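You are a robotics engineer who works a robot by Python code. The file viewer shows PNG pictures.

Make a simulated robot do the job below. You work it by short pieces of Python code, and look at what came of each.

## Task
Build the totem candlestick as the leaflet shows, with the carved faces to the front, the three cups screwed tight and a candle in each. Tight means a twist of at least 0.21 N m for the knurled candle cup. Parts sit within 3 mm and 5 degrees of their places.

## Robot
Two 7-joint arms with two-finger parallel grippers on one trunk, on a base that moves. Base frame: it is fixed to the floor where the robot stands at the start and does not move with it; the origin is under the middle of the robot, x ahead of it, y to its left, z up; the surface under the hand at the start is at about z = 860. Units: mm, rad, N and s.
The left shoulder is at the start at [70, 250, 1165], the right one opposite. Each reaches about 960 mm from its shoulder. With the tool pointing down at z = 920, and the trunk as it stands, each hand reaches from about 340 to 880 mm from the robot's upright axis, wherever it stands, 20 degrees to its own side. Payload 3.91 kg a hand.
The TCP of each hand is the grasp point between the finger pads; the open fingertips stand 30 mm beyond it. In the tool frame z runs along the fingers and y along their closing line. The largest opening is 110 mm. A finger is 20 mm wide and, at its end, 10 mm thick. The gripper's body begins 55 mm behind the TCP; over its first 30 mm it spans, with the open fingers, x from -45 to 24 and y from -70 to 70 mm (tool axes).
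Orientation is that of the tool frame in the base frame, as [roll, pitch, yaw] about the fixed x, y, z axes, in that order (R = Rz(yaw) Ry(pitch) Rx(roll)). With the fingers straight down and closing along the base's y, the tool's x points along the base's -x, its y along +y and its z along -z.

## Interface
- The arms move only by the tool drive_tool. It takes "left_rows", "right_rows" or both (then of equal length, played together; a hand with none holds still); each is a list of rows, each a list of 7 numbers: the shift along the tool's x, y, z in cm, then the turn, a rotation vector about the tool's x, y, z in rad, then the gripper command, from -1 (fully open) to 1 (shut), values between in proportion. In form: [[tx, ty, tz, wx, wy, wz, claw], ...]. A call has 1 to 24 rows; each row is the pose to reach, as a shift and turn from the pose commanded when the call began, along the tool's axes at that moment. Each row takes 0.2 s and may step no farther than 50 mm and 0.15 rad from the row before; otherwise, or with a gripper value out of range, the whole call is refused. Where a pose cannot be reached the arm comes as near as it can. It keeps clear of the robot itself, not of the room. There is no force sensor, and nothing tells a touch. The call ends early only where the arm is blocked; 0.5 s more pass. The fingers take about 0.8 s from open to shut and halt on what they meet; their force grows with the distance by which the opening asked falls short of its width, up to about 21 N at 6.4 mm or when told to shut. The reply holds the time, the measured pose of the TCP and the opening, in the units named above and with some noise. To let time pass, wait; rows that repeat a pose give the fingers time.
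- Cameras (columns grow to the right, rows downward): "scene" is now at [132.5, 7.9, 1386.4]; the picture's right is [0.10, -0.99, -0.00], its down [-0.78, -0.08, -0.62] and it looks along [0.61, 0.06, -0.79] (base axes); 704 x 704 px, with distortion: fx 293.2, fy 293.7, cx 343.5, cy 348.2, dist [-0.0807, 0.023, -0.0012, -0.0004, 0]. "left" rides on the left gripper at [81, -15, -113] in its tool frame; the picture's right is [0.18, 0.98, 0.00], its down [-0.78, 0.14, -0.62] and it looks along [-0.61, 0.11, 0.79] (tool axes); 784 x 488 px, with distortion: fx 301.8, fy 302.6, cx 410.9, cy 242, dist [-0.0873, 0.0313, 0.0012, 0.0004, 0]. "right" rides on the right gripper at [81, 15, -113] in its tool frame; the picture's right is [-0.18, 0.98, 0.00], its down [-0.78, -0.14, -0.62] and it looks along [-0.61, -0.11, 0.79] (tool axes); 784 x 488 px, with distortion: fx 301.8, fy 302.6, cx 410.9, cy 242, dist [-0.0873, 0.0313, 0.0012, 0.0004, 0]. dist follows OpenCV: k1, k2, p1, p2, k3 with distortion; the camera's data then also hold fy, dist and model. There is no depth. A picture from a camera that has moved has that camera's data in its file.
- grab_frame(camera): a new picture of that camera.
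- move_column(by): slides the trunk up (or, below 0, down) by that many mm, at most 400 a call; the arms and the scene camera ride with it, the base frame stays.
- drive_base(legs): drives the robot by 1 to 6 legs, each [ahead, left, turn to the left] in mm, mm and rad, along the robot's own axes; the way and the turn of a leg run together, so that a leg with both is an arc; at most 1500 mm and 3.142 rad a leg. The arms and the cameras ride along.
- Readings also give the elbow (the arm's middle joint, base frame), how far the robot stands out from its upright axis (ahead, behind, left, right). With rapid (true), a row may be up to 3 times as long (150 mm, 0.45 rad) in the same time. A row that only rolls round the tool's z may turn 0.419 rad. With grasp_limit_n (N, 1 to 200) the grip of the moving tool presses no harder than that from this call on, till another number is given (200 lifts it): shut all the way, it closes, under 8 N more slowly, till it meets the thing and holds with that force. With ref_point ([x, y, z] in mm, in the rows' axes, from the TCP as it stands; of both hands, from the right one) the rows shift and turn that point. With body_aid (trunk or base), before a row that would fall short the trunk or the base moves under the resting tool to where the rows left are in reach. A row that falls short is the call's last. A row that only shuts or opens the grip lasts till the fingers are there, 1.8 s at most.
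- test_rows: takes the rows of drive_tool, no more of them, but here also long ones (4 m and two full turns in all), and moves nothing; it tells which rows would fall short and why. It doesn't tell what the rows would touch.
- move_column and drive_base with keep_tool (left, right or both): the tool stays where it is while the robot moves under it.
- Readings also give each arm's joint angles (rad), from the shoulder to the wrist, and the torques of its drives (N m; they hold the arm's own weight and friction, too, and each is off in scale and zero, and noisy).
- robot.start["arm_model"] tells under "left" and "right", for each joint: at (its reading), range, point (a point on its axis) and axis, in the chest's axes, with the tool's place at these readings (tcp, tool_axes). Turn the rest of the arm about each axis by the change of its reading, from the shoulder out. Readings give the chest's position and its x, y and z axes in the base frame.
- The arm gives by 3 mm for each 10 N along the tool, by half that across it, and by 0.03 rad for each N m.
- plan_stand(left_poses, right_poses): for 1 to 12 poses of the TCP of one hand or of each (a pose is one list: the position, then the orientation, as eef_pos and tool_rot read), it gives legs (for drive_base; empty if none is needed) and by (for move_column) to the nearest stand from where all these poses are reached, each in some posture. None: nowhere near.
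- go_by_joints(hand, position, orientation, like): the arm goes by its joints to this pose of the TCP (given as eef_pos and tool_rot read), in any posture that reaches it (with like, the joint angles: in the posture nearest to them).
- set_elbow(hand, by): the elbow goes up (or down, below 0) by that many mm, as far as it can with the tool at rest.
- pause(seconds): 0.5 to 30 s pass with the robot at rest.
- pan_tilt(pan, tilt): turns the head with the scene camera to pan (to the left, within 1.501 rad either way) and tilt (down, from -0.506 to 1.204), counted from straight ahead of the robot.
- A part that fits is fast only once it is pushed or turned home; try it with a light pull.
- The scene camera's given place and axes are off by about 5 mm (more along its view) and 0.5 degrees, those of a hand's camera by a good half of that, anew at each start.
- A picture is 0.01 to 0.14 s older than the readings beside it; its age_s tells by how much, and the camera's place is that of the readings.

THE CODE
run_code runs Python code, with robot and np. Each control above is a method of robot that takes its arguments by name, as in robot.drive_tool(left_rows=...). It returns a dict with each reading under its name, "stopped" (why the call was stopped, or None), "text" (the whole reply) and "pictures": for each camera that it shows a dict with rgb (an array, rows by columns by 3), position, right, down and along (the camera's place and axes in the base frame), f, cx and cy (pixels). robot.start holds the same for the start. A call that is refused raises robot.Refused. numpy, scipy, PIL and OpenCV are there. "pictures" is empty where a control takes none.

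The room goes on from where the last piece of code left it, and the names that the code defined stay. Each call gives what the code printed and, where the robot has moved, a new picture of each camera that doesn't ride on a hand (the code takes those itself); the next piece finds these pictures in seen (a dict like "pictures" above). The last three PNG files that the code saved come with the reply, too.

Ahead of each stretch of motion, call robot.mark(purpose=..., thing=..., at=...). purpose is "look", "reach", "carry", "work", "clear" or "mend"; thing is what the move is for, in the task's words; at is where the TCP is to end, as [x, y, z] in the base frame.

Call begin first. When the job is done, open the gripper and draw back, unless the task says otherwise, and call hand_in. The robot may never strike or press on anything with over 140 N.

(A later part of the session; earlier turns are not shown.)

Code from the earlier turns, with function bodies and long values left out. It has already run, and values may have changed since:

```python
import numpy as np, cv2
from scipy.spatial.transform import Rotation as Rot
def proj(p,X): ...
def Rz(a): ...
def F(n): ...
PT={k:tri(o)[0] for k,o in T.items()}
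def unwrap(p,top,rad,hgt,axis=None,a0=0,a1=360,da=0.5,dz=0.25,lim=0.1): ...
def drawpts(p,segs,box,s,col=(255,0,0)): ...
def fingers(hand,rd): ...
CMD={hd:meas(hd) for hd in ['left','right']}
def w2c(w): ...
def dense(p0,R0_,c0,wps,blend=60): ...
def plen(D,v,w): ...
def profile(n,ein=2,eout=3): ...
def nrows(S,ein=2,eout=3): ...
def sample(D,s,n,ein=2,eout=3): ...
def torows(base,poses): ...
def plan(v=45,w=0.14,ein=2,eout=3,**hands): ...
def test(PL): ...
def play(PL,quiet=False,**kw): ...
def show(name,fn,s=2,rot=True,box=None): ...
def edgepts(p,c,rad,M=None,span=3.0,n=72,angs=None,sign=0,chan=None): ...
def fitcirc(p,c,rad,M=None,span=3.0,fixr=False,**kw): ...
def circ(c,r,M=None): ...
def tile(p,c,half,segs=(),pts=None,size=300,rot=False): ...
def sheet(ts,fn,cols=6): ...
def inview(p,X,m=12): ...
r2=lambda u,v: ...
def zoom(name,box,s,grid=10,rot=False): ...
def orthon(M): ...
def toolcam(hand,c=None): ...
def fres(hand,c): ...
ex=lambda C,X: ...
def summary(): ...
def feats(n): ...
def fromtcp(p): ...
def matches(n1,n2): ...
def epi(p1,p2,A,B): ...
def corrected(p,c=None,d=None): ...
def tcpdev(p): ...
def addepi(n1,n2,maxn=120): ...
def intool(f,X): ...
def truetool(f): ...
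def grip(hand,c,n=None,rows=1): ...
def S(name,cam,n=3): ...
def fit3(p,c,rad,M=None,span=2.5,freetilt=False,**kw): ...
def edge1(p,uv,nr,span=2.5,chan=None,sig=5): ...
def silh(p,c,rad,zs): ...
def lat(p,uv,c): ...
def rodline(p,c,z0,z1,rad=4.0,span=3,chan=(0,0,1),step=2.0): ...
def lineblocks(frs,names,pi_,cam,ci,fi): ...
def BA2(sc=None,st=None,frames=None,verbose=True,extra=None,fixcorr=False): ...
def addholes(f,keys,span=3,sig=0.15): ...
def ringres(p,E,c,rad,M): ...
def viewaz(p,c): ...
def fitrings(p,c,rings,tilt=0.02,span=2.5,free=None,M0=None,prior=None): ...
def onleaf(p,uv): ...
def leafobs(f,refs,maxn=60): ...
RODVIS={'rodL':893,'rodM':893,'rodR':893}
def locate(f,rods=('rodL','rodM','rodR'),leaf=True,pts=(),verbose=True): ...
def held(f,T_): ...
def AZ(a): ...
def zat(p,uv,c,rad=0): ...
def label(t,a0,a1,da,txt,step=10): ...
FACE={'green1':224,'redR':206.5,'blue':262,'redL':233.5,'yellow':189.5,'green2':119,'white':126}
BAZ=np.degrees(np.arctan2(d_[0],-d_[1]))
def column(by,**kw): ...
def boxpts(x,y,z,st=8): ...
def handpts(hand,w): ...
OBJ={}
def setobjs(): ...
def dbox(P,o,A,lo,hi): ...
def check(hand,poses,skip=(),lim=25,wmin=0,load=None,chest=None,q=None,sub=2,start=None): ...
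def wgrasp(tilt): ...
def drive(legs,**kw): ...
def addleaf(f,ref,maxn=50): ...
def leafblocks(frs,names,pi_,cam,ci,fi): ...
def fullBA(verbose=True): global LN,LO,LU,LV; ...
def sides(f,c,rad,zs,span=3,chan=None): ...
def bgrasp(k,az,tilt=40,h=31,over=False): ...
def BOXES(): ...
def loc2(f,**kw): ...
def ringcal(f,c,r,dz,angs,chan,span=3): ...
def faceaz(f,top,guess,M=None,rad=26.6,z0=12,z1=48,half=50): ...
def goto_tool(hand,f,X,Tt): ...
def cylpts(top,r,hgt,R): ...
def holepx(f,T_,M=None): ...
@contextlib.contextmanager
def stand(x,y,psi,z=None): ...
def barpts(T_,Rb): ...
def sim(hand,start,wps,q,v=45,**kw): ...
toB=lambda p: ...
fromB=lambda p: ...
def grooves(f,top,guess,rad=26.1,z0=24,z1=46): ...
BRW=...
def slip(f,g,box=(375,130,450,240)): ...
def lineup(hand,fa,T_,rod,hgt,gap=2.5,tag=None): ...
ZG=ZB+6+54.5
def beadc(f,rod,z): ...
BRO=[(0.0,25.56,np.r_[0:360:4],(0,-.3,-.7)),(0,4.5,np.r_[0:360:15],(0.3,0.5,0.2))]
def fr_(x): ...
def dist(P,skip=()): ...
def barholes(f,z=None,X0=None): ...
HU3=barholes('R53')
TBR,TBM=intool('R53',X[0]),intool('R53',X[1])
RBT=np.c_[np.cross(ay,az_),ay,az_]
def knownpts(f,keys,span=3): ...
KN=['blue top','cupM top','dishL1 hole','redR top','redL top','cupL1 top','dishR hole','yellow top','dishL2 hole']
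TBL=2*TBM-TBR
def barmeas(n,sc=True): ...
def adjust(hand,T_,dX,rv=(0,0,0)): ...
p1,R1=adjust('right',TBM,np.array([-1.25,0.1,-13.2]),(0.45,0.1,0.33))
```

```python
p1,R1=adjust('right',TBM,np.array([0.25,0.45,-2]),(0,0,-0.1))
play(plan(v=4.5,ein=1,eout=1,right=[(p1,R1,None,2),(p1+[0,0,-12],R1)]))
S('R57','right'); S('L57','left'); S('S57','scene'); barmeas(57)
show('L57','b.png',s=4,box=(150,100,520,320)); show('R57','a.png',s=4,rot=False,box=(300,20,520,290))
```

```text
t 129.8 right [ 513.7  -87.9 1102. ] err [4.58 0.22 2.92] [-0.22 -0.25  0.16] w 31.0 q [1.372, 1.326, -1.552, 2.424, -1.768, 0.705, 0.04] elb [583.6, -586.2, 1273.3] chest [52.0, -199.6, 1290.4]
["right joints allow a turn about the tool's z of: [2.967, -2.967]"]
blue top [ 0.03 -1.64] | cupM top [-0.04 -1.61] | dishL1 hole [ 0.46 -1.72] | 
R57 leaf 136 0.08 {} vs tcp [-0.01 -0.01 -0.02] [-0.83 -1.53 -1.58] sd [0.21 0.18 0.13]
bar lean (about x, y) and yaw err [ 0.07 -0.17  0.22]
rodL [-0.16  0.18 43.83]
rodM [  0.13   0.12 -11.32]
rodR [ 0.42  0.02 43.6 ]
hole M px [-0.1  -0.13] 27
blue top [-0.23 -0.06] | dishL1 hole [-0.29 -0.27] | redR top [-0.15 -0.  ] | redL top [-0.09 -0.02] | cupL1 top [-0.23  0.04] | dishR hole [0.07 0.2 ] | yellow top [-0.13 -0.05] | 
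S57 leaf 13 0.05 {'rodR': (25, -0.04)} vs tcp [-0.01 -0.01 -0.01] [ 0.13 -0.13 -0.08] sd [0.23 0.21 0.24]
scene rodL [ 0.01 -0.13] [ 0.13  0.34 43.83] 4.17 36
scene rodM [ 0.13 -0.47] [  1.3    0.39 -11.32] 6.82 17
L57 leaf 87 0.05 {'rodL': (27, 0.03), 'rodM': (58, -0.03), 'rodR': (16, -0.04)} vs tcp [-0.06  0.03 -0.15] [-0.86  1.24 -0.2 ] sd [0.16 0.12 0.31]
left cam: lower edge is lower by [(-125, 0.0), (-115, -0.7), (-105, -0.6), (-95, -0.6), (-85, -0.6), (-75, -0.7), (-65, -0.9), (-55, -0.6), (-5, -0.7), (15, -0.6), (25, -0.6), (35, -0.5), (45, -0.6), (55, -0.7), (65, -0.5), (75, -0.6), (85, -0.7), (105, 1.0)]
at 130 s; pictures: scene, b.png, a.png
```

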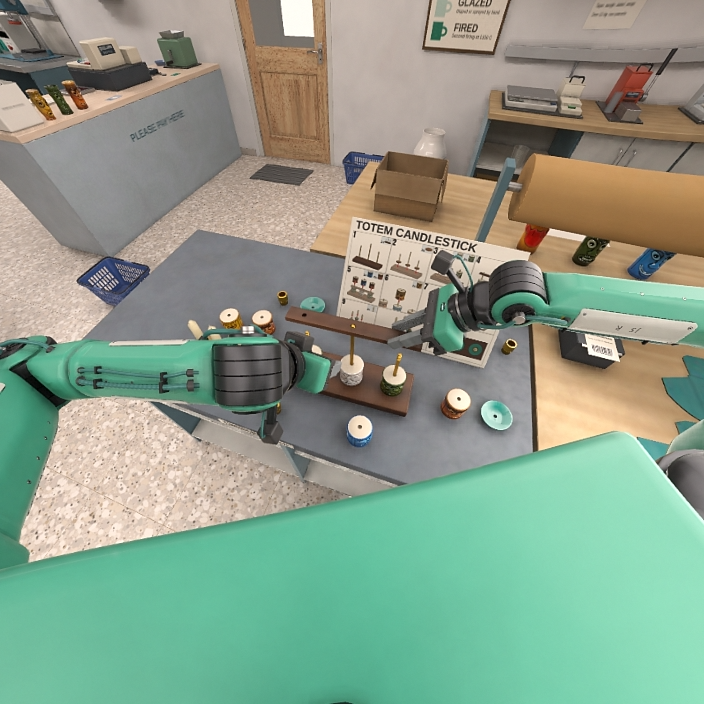

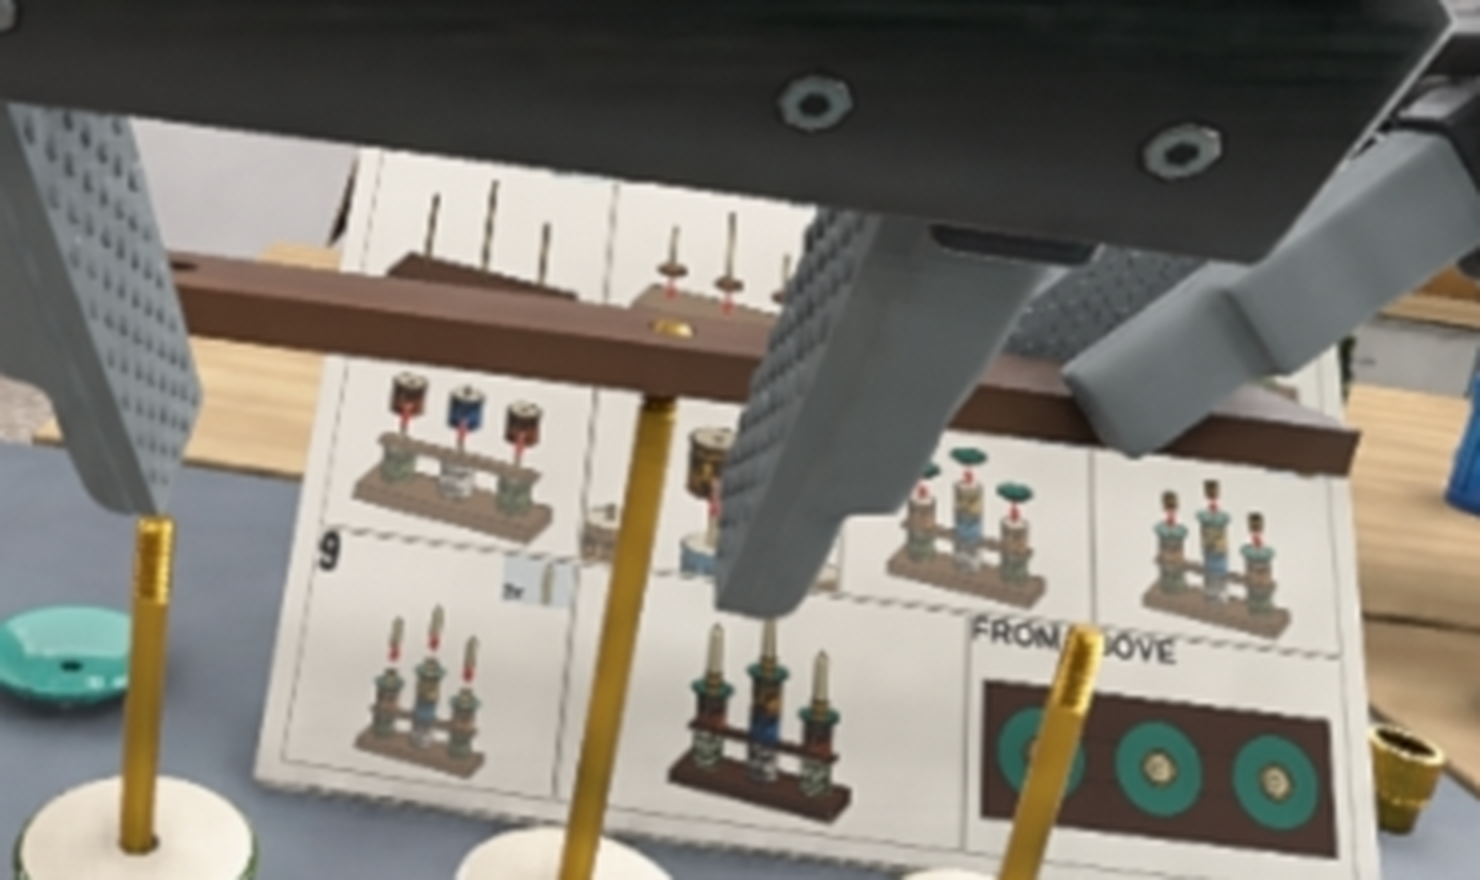

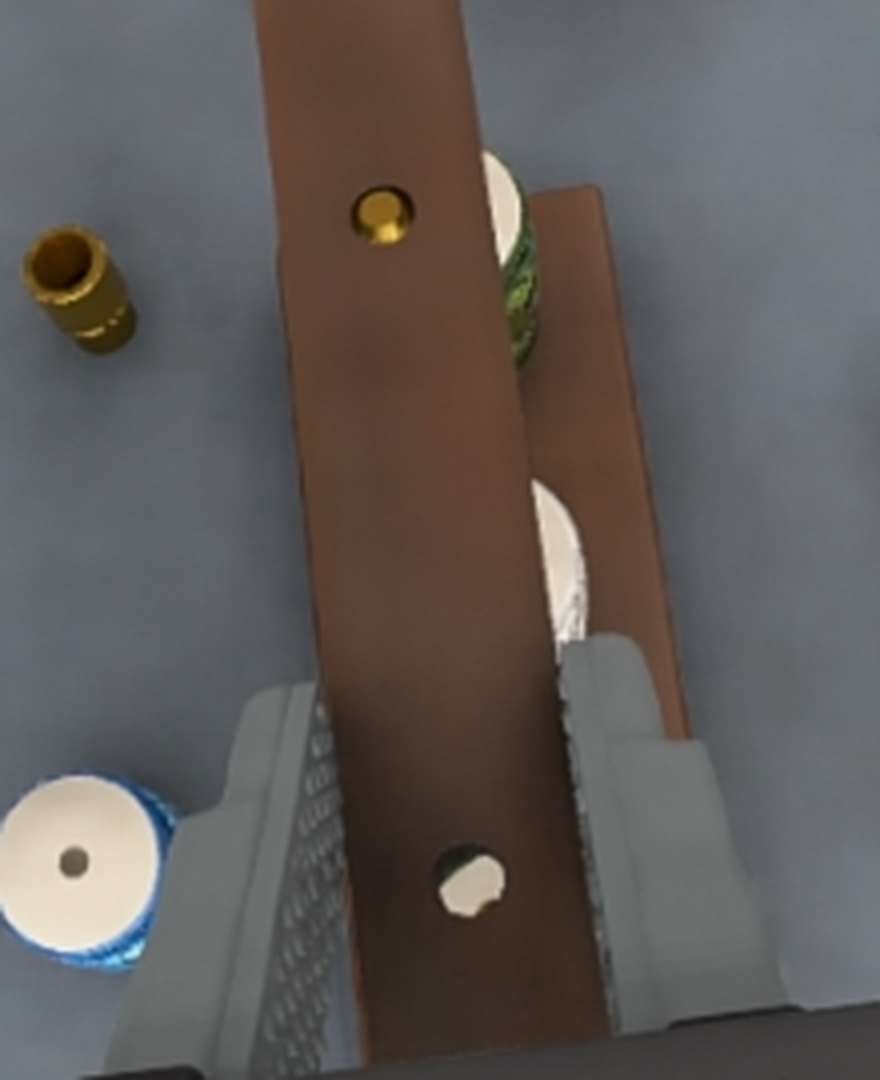

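```python
p1,R1=adjust('right',TBM,np.array([-0.2,-0.1,-40]),(0,0,-0.08))
play(plan(v=13,ein=1,eout=2,right=[(p1,R1)]))
S('R58','right'); S('L58','left'); S('S58','scene'); barmeas(58)
show('L58','b.png',s=4,box=(150,60,560,320)); show('R58','a.png',s=4,rot=False,box=(300,0,520,290))
```

```text
t 131.1 right [ 513.4  -89.  1062.2] err [ 4.62 -0.75  3.12] [-0.14  0.02 -0.25] w 31.0 q [1.279, 1.314, -1.59, 2.402, -1.894, 0.635, 0.065] elb [584.3, -584.8, 1254.9] chest [51.9, -199.5, 1290.4]
["right joints allow a turn about the tool's z of: [2.967, -3.142]"]
blue top [-0.29 -1.66] | cupM top [-0.26 -1.77] | dishL1 hole [ 0.2  -1.37] | 
R58 leaf 152 0.09 {} vs tcp [-0.   -0.09  0.02] [-0.86 -1.47 -1.09] sd [0.23 0.16 0.13]
bar lean (about x, y) and yaw err [ 0.15  0.02 -0.24]
rodL [ 1.18 -0.58  4.86]
rodM [  0.69  -0.77 -50.47]
rodR [ 0.19 -1.    4.27]
hole M px [0.06 0.13] 27
blue top [-0.15 -0.06] | redR top [-0.12  0.01] | redL top [-0.16 -0.02] | cupL1 top [-0.3   0.03] | dishR hole [0.04 0.22] | yellow top [-0.1  -0.09] | 
S58 leaf 12 0.03 {'rodM': (36, 0.06)} vs tcp [-0.01 -0.   -0.01] [ 0.13 -0.23 -0.08] sd [0.23 0.22 0.24]
scene rodL [ 0.01 -0.1 ] [ 1.42 -0.45  4.86] 4.19 36
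scene rodM [-0.06 -0.12] [  0.9   -0.53 -50.47] 4.73 30
L58 leaf 58 0.04 {'rodL': (28, 0.04), 'rodM': (49, -0.05)} vs tcp [-0.06  0.03 -0.14] [-0.92  1.1  -0.16] sd [0.19 0.14 0.31]
left cam: lower edge is lower by [(-125, -0.3), (-115, -0.5), (-105, -0.4), (-85, -0.5), (-75, -0.4), (-65, -0.2), (-55, -0.4), (-45, -0.4), (-35, -0.3), (-5, -0.4), (15, -0.3), (25, -0.3), (35, -0.2), (45, -0.4), (55, -0.5), (65, -0.1), (75, -0.2), (85, -0.1), (105, -0.1), (115, -0.3), (125, -0.4)]
at 131 s; pictures: scene, b.png, a.png
```

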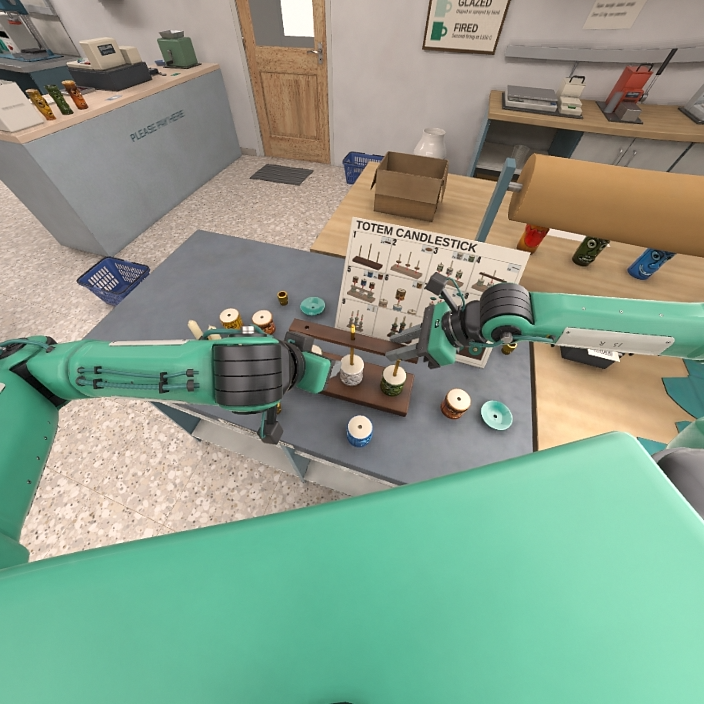

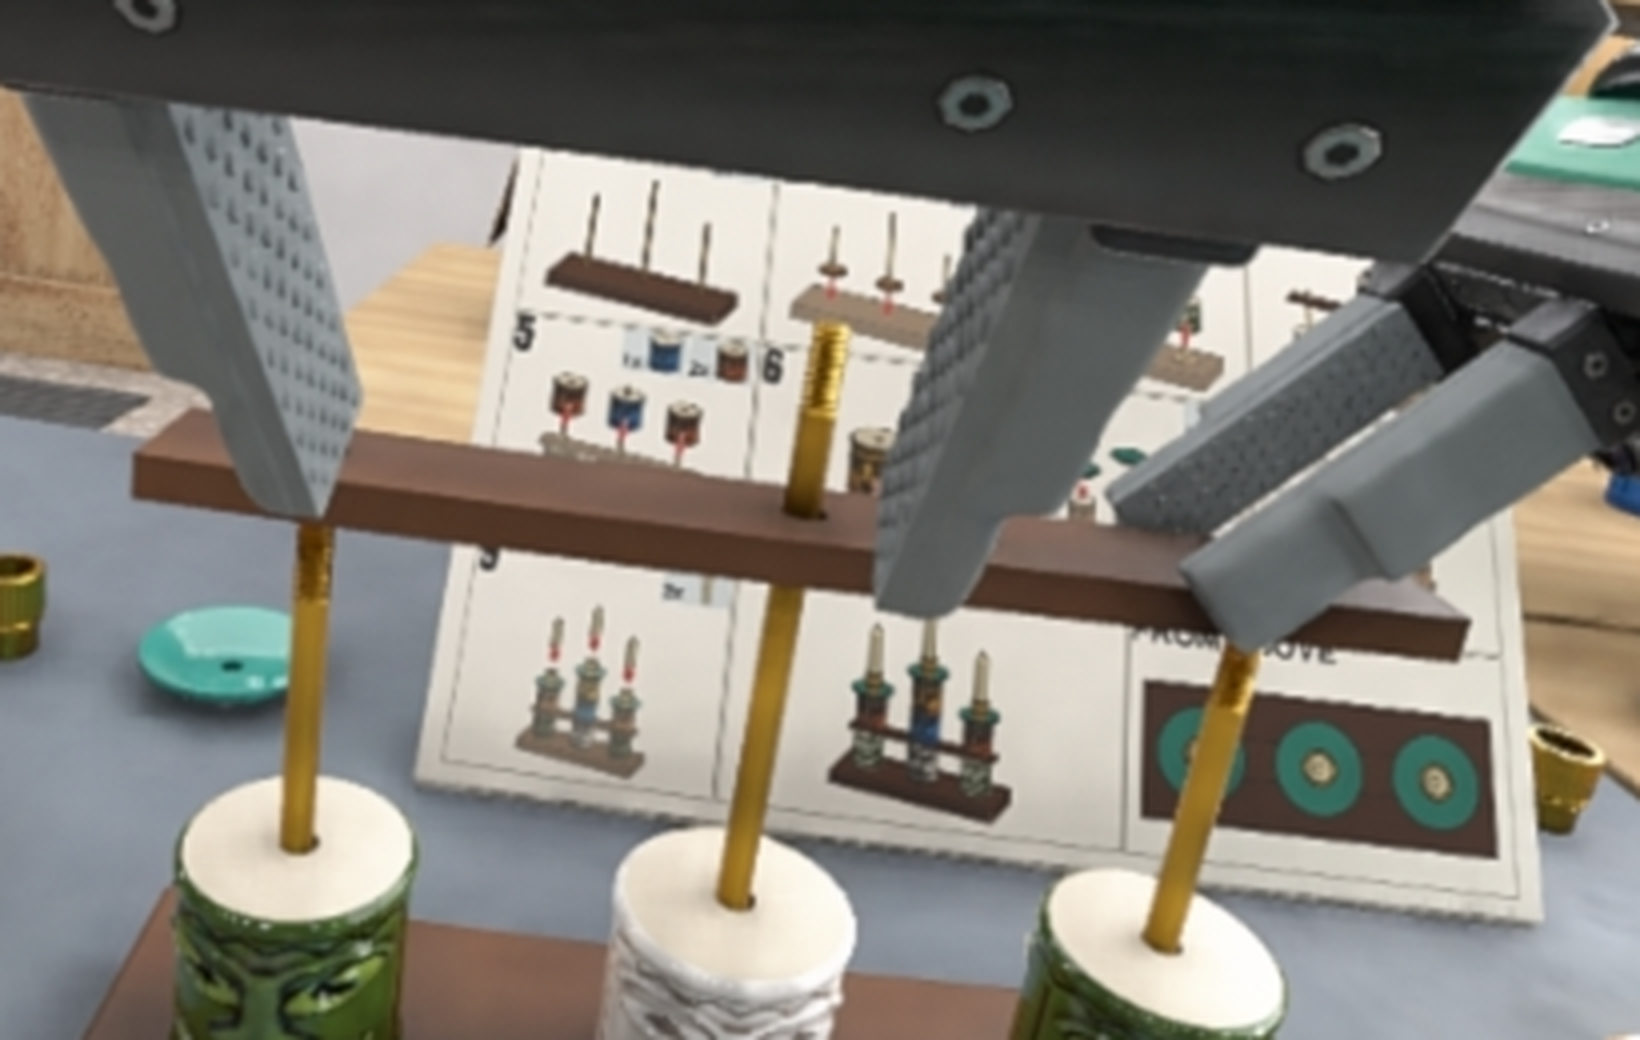

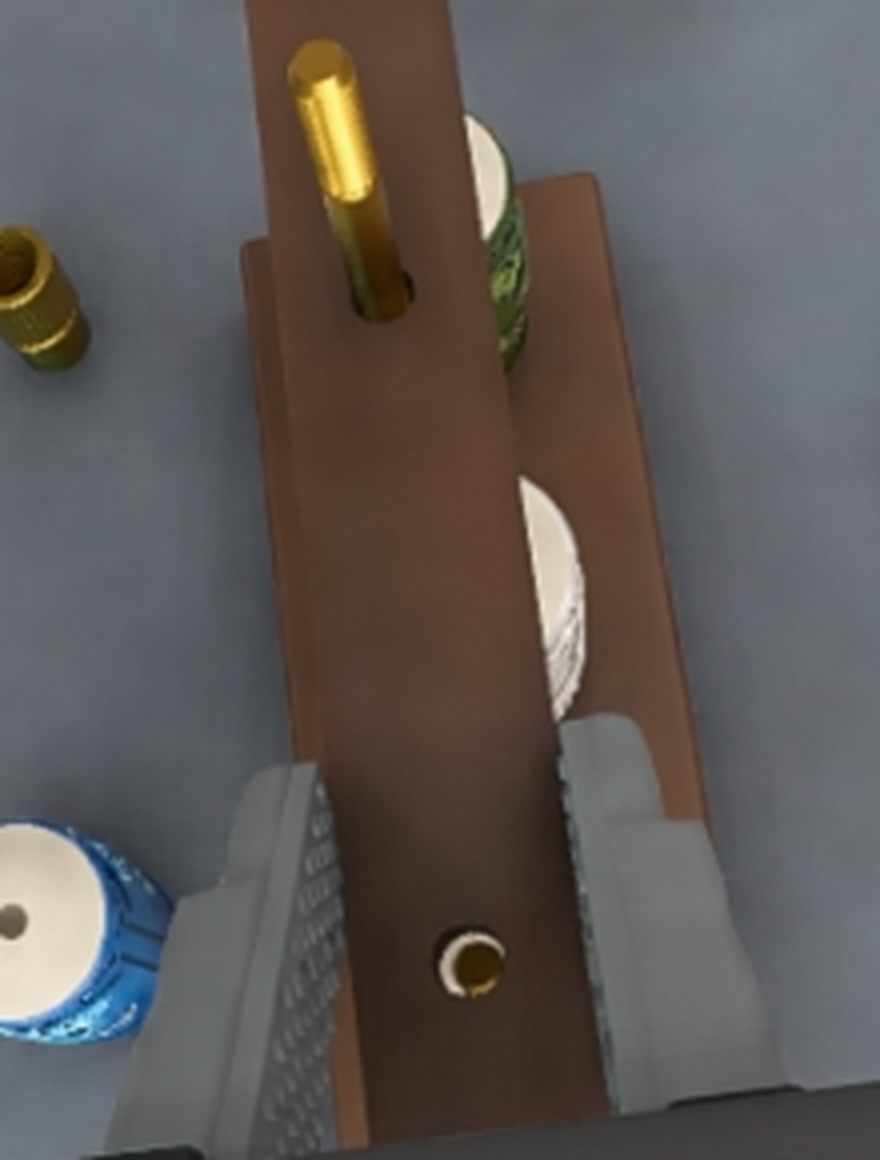

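```python
p1,R1=adjust('right',TBM,np.array([-0.6,0.65,-1.5]),(-0.05,0,0.18))
play(plan(v=4.5,ein=1,eout=1,right=[(p1,R1,None,1.5),(p1+[0,0,-14],R1)]))
S('R59','right'); S('L59','left'); S('S59','scene'); barmeas(59)
show('L59','b.png',s=4,box=(150,60,560,320)); show('R59','a.png',s=4,rot=False,box=(300,0,520,290))
```

```text
t 132.6 right [ 511.2  -87.5 1046.6] err [2.71 0.03 2.94] [-0.31 -0.11  0.05] w 31.0 q [1.248, 1.299, -1.602, 2.382, -1.927, 0.613, 0.058] elb [586.5, -583.4, 1248.5] chest [51.9, -199.7, 1290.4]
["right joints allow a turn about the tool's z of: [2.967, -3.142]"]
blue top [-1.17 -1.47] | cupM top [-0.88 -1.06] | 
R59 leaf 167 0.08 {} vs tcp [ 0.01  0.01 -0.01] [ 0.91 -1.37 -1.09] sd [0.19 0.16 0.12]
bar lean (about x, y) and yaw err [-0.05 -0.01  0.22]
rodL [ -1.05   0.74 -11.39]
rodM [ -0.75   0.68 -66.37]
rodR [ -0.46   0.58 -11.29]
hole M px [0.07 0.16] 27
blue top [-0.23 -0.09] | dishL1 hole [-0.3  -0.28] | redR top [-0.16  0.01] | redL top [-0.12 -0.01] | cupL1 top [-0.25  0.04] | dishR hole [0.07 0.2 ] | yellow top [-0.13 -0.05] | 
S59 leaf 13 0.06 {'rodR': (20, -0.11)} vs tcp [-0.01 -0.   -0.01] [ 0.12 -0.12 -0.08] sd [0.24 0.21 0.24]
scene rodL [-0.56 -0.53] [ -0.34   2.55 -11.39] 5.4 14
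scene rodM [ 0.06 -0.03] [ -0.63   0.59 -66.37] 4.8 30
L59 leaf 40 0.07 {'rodL': (29, 0.05), 'rodM': (49, -0.02), 'rodR': (18, -0.05)} vs tcp [-0.05  0.03 -0.15] [-0.87  1.22 -0.04] sd [0.16 0.12 0.31]
left cam: lower edge is lower by [(-115, 1.3), (-65, -0.8), (-55, -0.7), (-45, -0.6), (-35, -0.5), (-25, -0.6), (-15, -0.6), (-5, -0.7), (5, -0.5), (15, -0.4), (25, -0.6), (35, -0.7), (45, -0.6), (55, -0.5), (65, -0.5), (75, -0.5), (85, -0.4), (105, -0.7), (115, -0.5), (125, -0.5)]
at 133 s; pictures: scene, b.png, a.png
```

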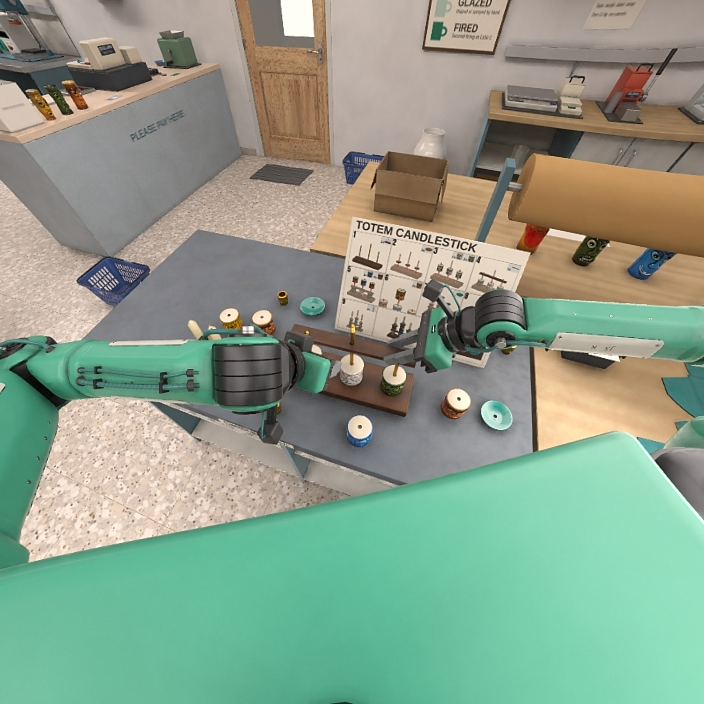

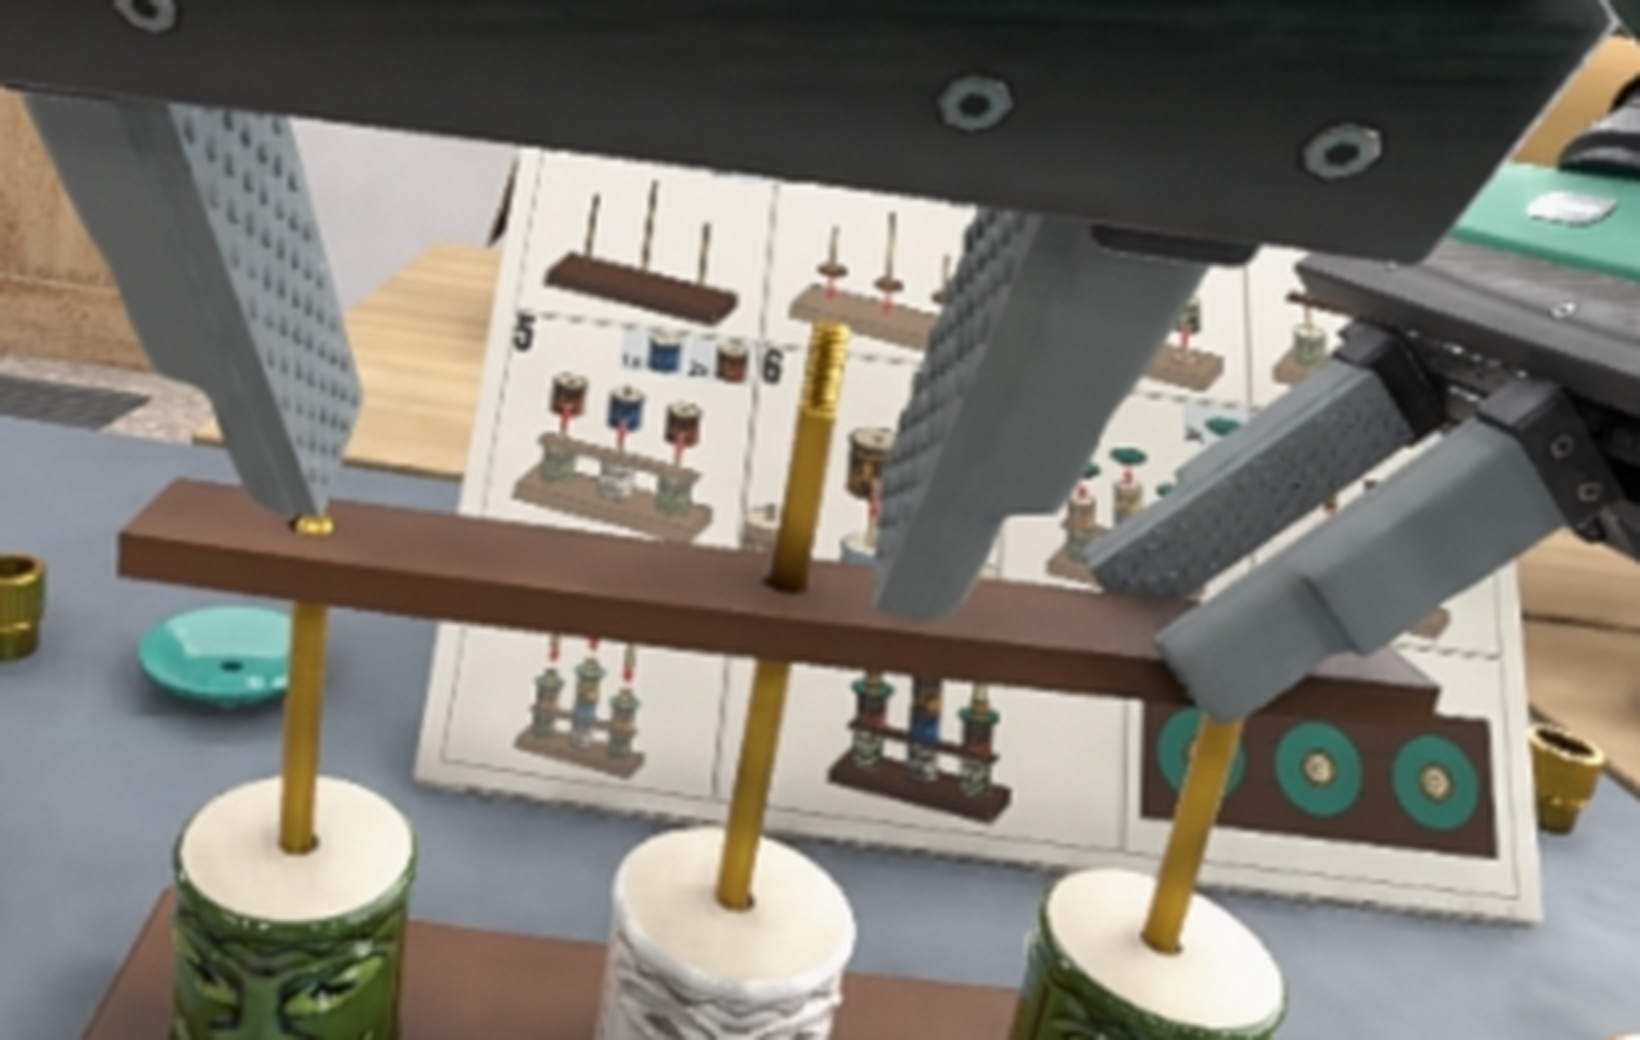

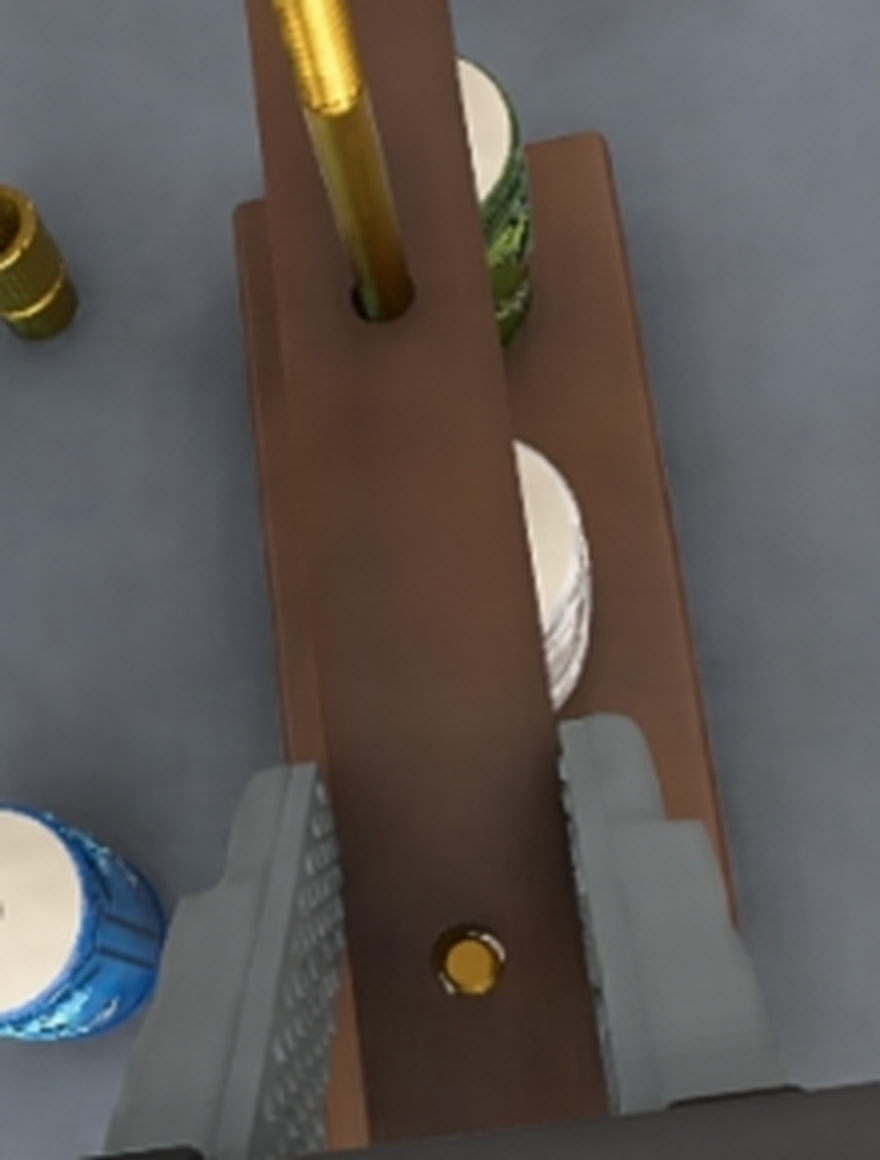

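```python
p1,R1=adjust('right',TBM,np.array([0.35,-0.35,-6]),(0,0,-0.1))
PL=plan(v=12,ein=2,eout=3,right=[(p1,R1,None,3),(p1+[0,0,-61.2],R1)]); check('right',PL['right'],lim=30)
play(PL)
S('R60','right'); S('L60','left'); S('S60','scene'); RODVIS.update(rodL=963,rodM=963,rodR=963); barmeas(60); print('bottom above seat: add',1027.15-ZG)
show('L60','b.png',s=4,box=(150,60,560,320)); show('R60','a.png',s=2,rot=False)
```

```text
right ik err 0.0 q [ 1.11  1.24 -1.66  2.29 -2.12  0.5   0.11] elbow [ 590. -570. 1222.] | finger-rodR -2@4, finger-beadR 1@8, body-rodR 17@8
t 134.6 right [512.2 -87.3 979.1] err [3.53 0.61 2.64] [-0.21 -0.    0.13] w 31.0 q [1.148, 1.253, -1.688, 2.306, -2.103, 0.501, 0.096] elb [588.1, -569.8, 1227.0] chest [54.0, -200.6, 1287.9]
["right joints allow a turn about the tool's z of: [2.967, -3.84]"]
blue top [ 0.26 -2.63] | 
R60 leaf 103 0.07 {} vs tcp [-0.02 -0.04  0.04] [ 0.41 -2.08  0.66] sd [0.2  0.14 0.11]
bar lean (about x, y) and yaw err [0.02 0.05 0.24]
rodL [ -0.56   0.15 -76.9 ]
rodM [  -0.22    0.09 -132.02]
rodR [  0.12   0.   -77.07]
hole M px [0.06 0.18] 26
blue top [-0.19 -0.01] | dishL1 hole [-0.16 -0.25] | redR top [-0.05  0.18] | redL top [-0.26  0.02] | cupL1 top [-0.17  0.04] | dishR hole [-0.11  0.11] | yellow top [-0.2   0.06] | 
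S60 leaf 19 0.03 {'rodM': (45, -0.06), 'rodR': (5, 0.08)} vs tcp [-0.01 -0.   -0.01] [ 0.11 -0.17 -0.05] sd [0.23 0.21 0.23]
scene rodL [-0.97  0.89] [ -3.71   0.89 -76.9 ] 3.59 30
scene rodM [ 0.24 -0.  ] [   0.03   -0.38 -132.02] 4.81 30
L60 leaf 66 0.05 {'rodL': (23, 0.01), 'rodM': (52, -0.05)} vs tcp [-0.07  0.02 -0.13] [-0.87  1.14 -0.29] sd [0.19 0.14 0.3 ]
left cam: lower edge is lower by [(-125, -0.4), (-115, -0.3), (-105, -0.4), (-65, -0.1), (-55, -0.2), (-45, -0.2), (-35, -0.2), (-25, -0.5), (-15, 0.1), (-5, 0.0), (5, 0.1), (15, 0.2), (25, 0.0), (35, -0.2), (45, -0.1), (55, 0.2), (65, -0.2), (85, 0.0), (95, 0.1), (105, 0.3), (115, 0.2), (125, 0.1)]
bottom above seat: add 79.65000000000009
at 135 s; pictures: scene, b.png, a.png
```

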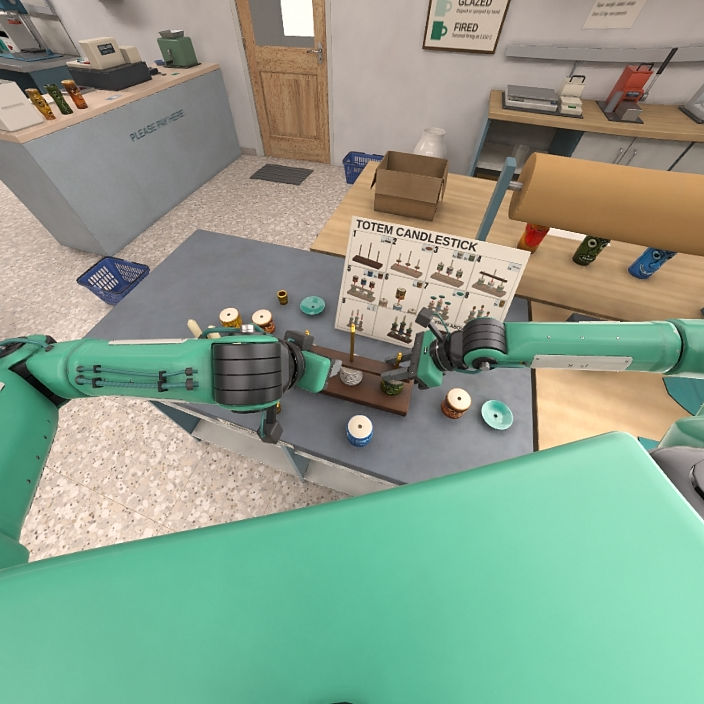

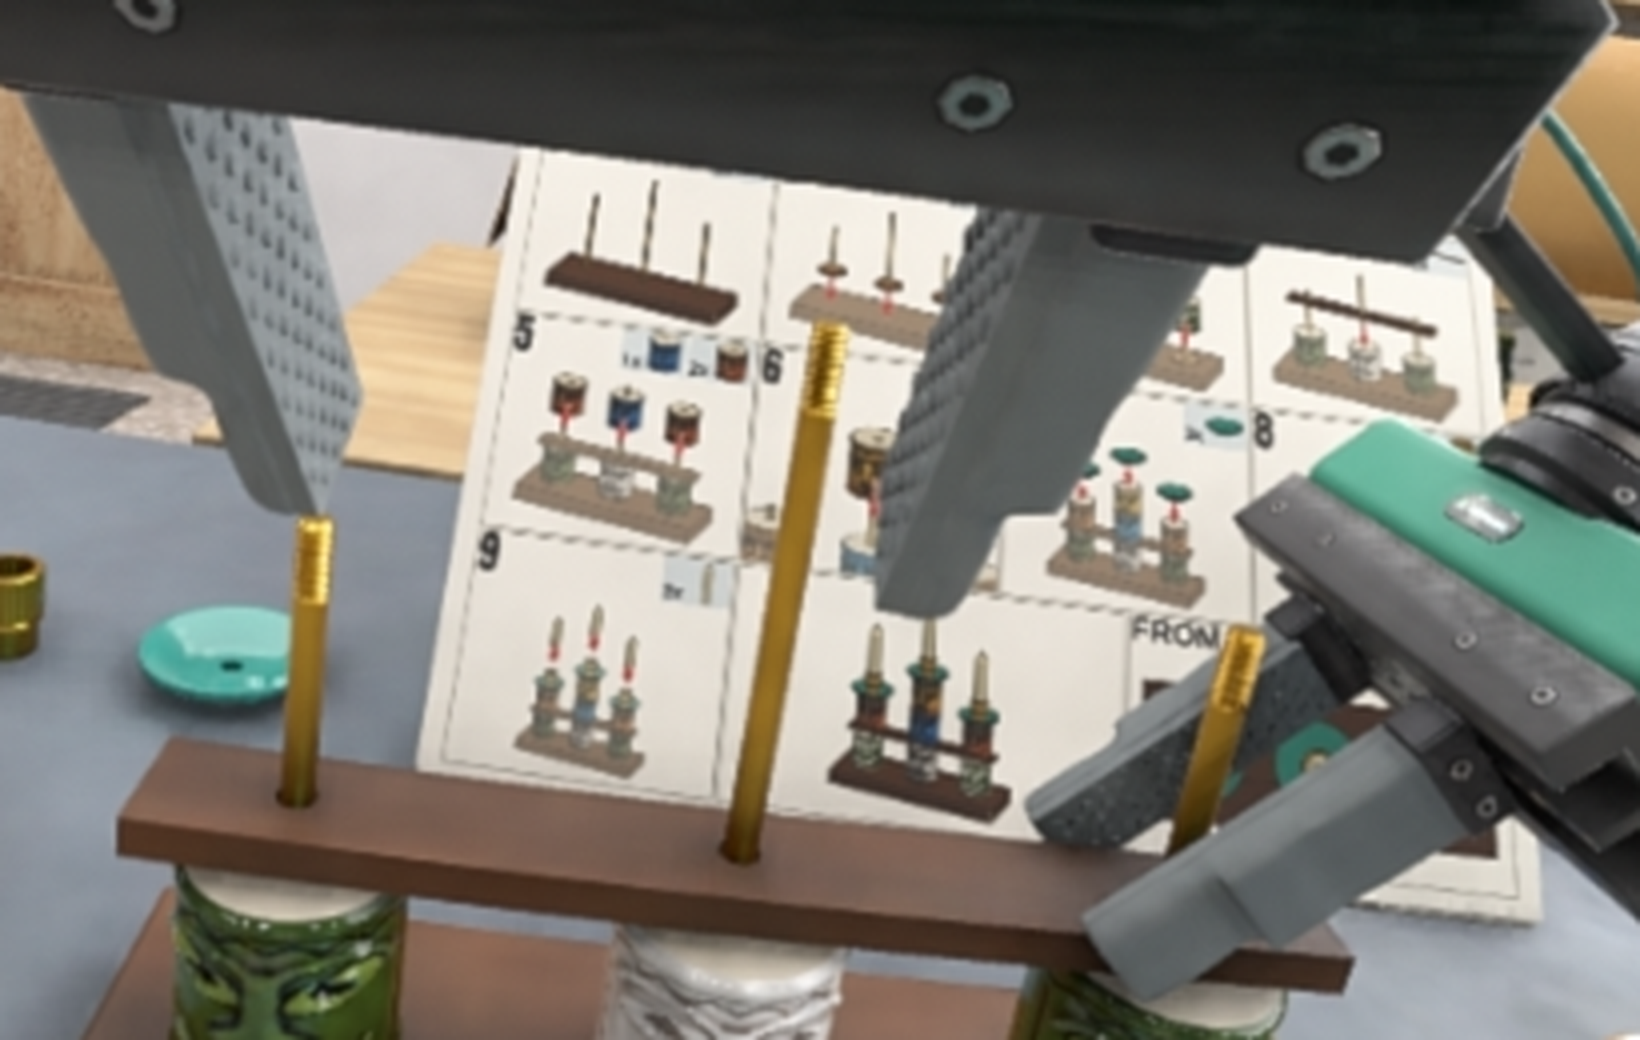

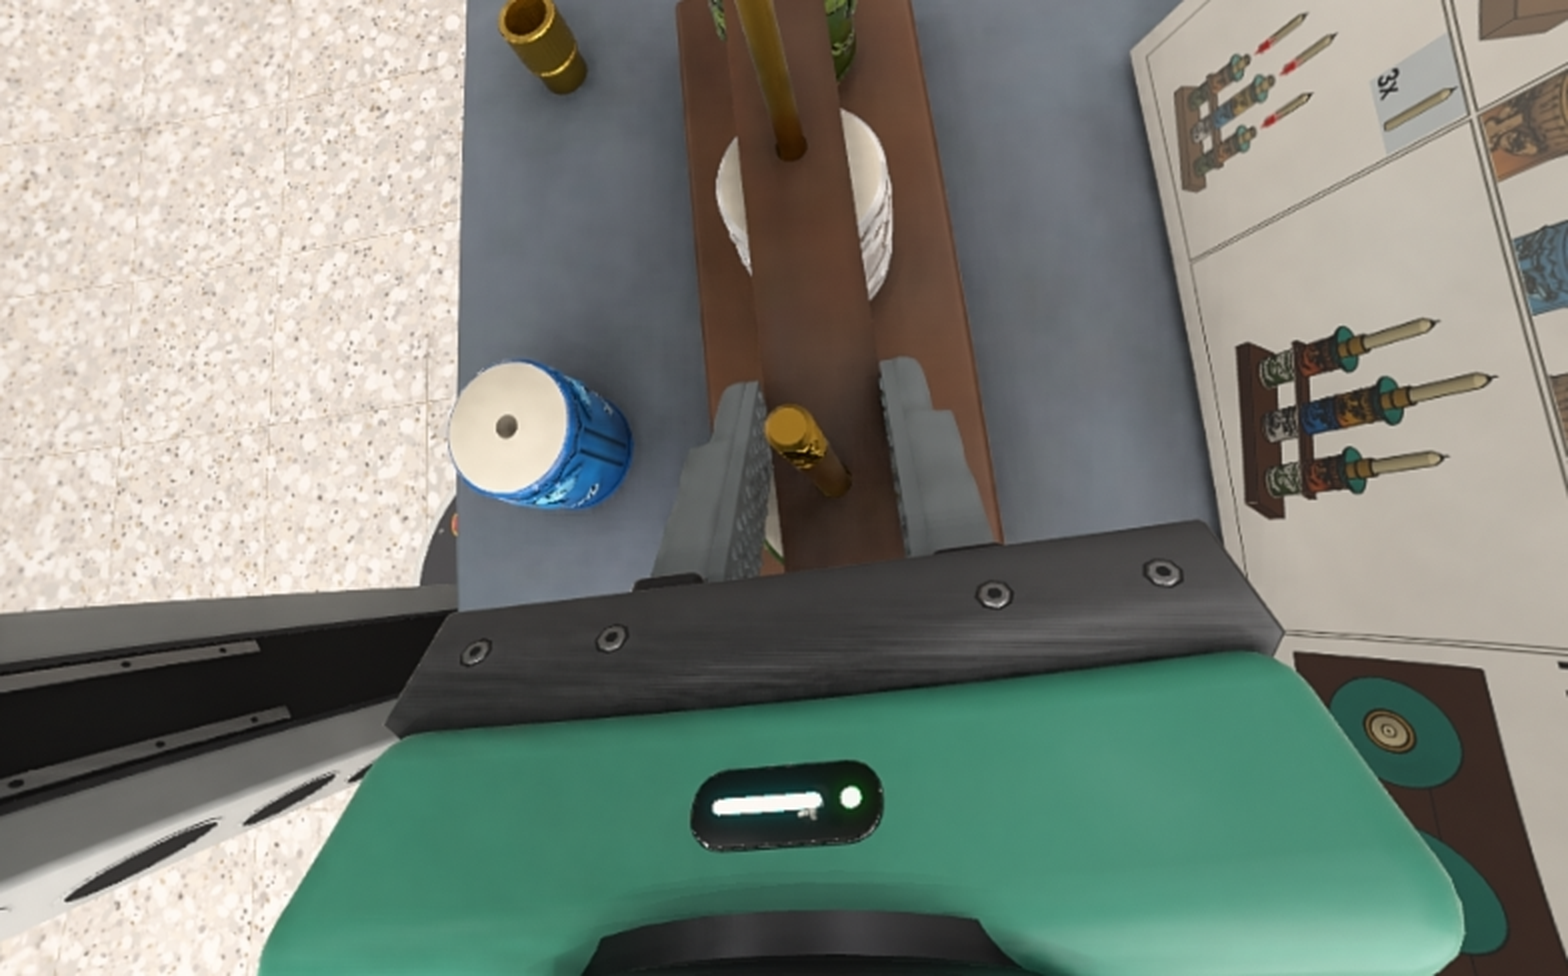

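```python
p,R=CMD['right']; p1=p+[0.1,0,-2.0]
robot.mark(purpose='clear',thing='crossbar',at=list(map(float,p1)))
play({'right':[(p1,R,1.0),(p1,R,w2c(66))]})
S('R61','right'); S('L61','left'); S('S61','scene')
ZBAR=ZG+10
_BX3=BOXES
def BOXES():
    b_=_BX3(); b_['bar']=(np.r_[PT['rodM top'][:2],ZG],Rz(BAZ),(-15.5,-132,0),(15.5,132,10)); return b_
locate('L61'); p=F('L61'); M=Rz(BAZ); c=np.r_[PT['rodM top'][:2],ZBAR]
ys=np.arange(-125,126,10.); P=c+np.c_[np.full(len(ys),-15.5),ys,np.full(len(ys),-10)]@M.T; uv=proj(p,P); nr=proj(p,P-[0,0,1])-uv; sc_=np.linalg.norm(nr,axis=1)
t_,g,ok=edge1(p,uv,nr/sc_[:,None],2.5,(0.3,0.4,0.3)); print([(int(y),round(float(x),1)) for y,x,k_,g_ in zip(ys,t_/sc_,ok,g) if k_ and g_>15])
show('L61','b.png',s=4,box=(150,20,560,280))
print(BRO,BRW,FACE,OBJ)
```

```text
t 135.2 right [512.4 -89.2 979.1] err [ 3.63 -1.29  4.64] [-0.16  0.09 -0.13] w 66.0 q [1.14, 1.251, -1.682, 2.304, -2.122, 0.501, 0.117] elb [588.9, -571.4, 1227.5] chest [53.9, -200.6, 1288.0]
["right joints allow a turn about the tool's z of: [3.142, -3.84]"]
L61 leaf 64 0.04 {'rodL': (23, 0.01), 'rodM': (52, -0.04)} vs tcp [-0.06  0.02 -0.13] [-0.86  1.13 -0.24] sd [0.19 0.14 0.3 ]
[(-125, 2.1), (-55, -0.7), (-45, -0.5), (-35, -0.5), (-25, -0.3), (-15, -0.7), (-5, -0.3), (5, -0.3), (15, -0.5), (25, -0.1), (35, -0.1), (45, -0.4), (55, -0.2), (65, -0.0), (85, -0.2), (95, 0.1), (105, -0.1), (115, -0.2), (125, 0.1)]
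[(0.0, 25.56, array([  0,   4,   8,  12,  16,  20,  24,  28,  32,  36,  40,  44,  48,  52,  56,  60,  64,  68,  72,  76,  80,  84,  88,  92,  96, 100, 104, 108, 112, 116,
       120, 124, 128, 132, 136, 140, 144, 148, 152, 156, 160, 164, 168, 172, 176, 180, 184, 188, 192, 196, 200, 204, 208, 212, 216, 220, 224, 228, 232, 236,
       240, 244, 248, 252, 256, 260, 264, 268, 272, 276, 280, 284, 288, 292, 296, 300, 304, 308, 312, 316, 320, 324, 328, 332, 336, 340, 344, 348, 352, 356]), (0, -0.3, -0.7)), (0, 4.5, array([  0,  15,  30,  45,  60,  75,  90, 105, 120, 135, 150, 165, 180, 195, 210, 225, 240, 255, 270, 285, 300, 315, 330, 345]), (0.3, 0.5, 0.2))] [(0.05, 25.57, array([-80, -76, -72, -68, -64, -60, -56, -52, -48, -44, -40, -36, -32, -28, -24, -20, -16, -12,  -8,  -4,   0,   4,   8,  12,  16,  20,  24,  28,  32,  36,
        40,  44,  48,  52,  56,  60,  64,  68,  72,  76,  80]), (-0.4, -0.4, -0.2)), (-53.21, 27.28, array([105, 108, 111, 114, 117, 120, 123, 126, 129, 132, 135, 138, 141, 144, 147, 150, 153, 156, 159, 162, 165, 168, 171, 174, 177, 180, 183, 186, 189, 192,
       195, 198, 201, 204, 207, 210, 213, 216, 219, 222, 225, 228, 231, 234, 237, 240, 243, 246, 249, 252, 255]), (-0.4, -0.4, -0.2)), (0, 4.5, array([  0,  15,  30,  45,  60,  75,  90, 105, 120, 135, 150, 165, 180, 195, 210, 225, 240, 255, 270, 285, 300, 315, 330, 345]), (0.3, 0.5, 0.2))] {'green1': 225.3, 'redR': 206.6, 'blue': 263.2, 'redL': 233.5, 'yellow': 190.0, 'green2': 119.6, 'white': 125.0} {'redL': (array([544.1 , 302.72]), 28.5, 859.0, 913.5), 'redR': (array([ 538.88, -241.96]), 28.5, 859.0, 913.5), 'yellow': (array([509.65, 390.57]), 28.5, 859.0, 913.5), 'blue': (array([381.16, -66.61]), 28.5, 859.0, 913.5), 'cupL1': (array([657.68, 314.7 ]), 15, 859.0, 896), 'cupM': (array([348.91, 137.09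]), 15, 859.0, 896), 'cupR': (array([ 774.93, -337.35]), 15, 859.0, 896), 'dishL1': (array([675.79, 221.15]), 38, 859.0, 876), 'dishL2': (array([329.99, 370.46]), 38, 859.0, 876), 'dishR': (array([ 562.73, -342.13]), 38, 859.0, 876), 'rodL': (array([480.2 , 107.68]), 4, 886.7, np.float64(1026.8164901247324)), 'rodM': (array([496.53,   9.15]), 4, 886.7, np.float64(1081.8956462940096)), 'rodR': (array([512.84, -89.36]), 4, 886.7, np.float64(1026.8956462940096)), 'candle1': (array([434., 291.]), 11, 859.0, 980), 'candle2': (array([424.57, 354.75]), 11, 859.0, 980), 'candle3': (array([416.74, 416.27]), 11, 859.0, 980), 'beadL': (array([480.06, 107.6 ]), 28.5, 886.7, 947.2), 'beadM': (array([496.27,   8.94]), 28.5, 887.0, 947.5), 'beadR': (array([512.58, -89.52]), 28.5, 887.0, 947.5)}
at 135 s; pictures: scene, b.png
```

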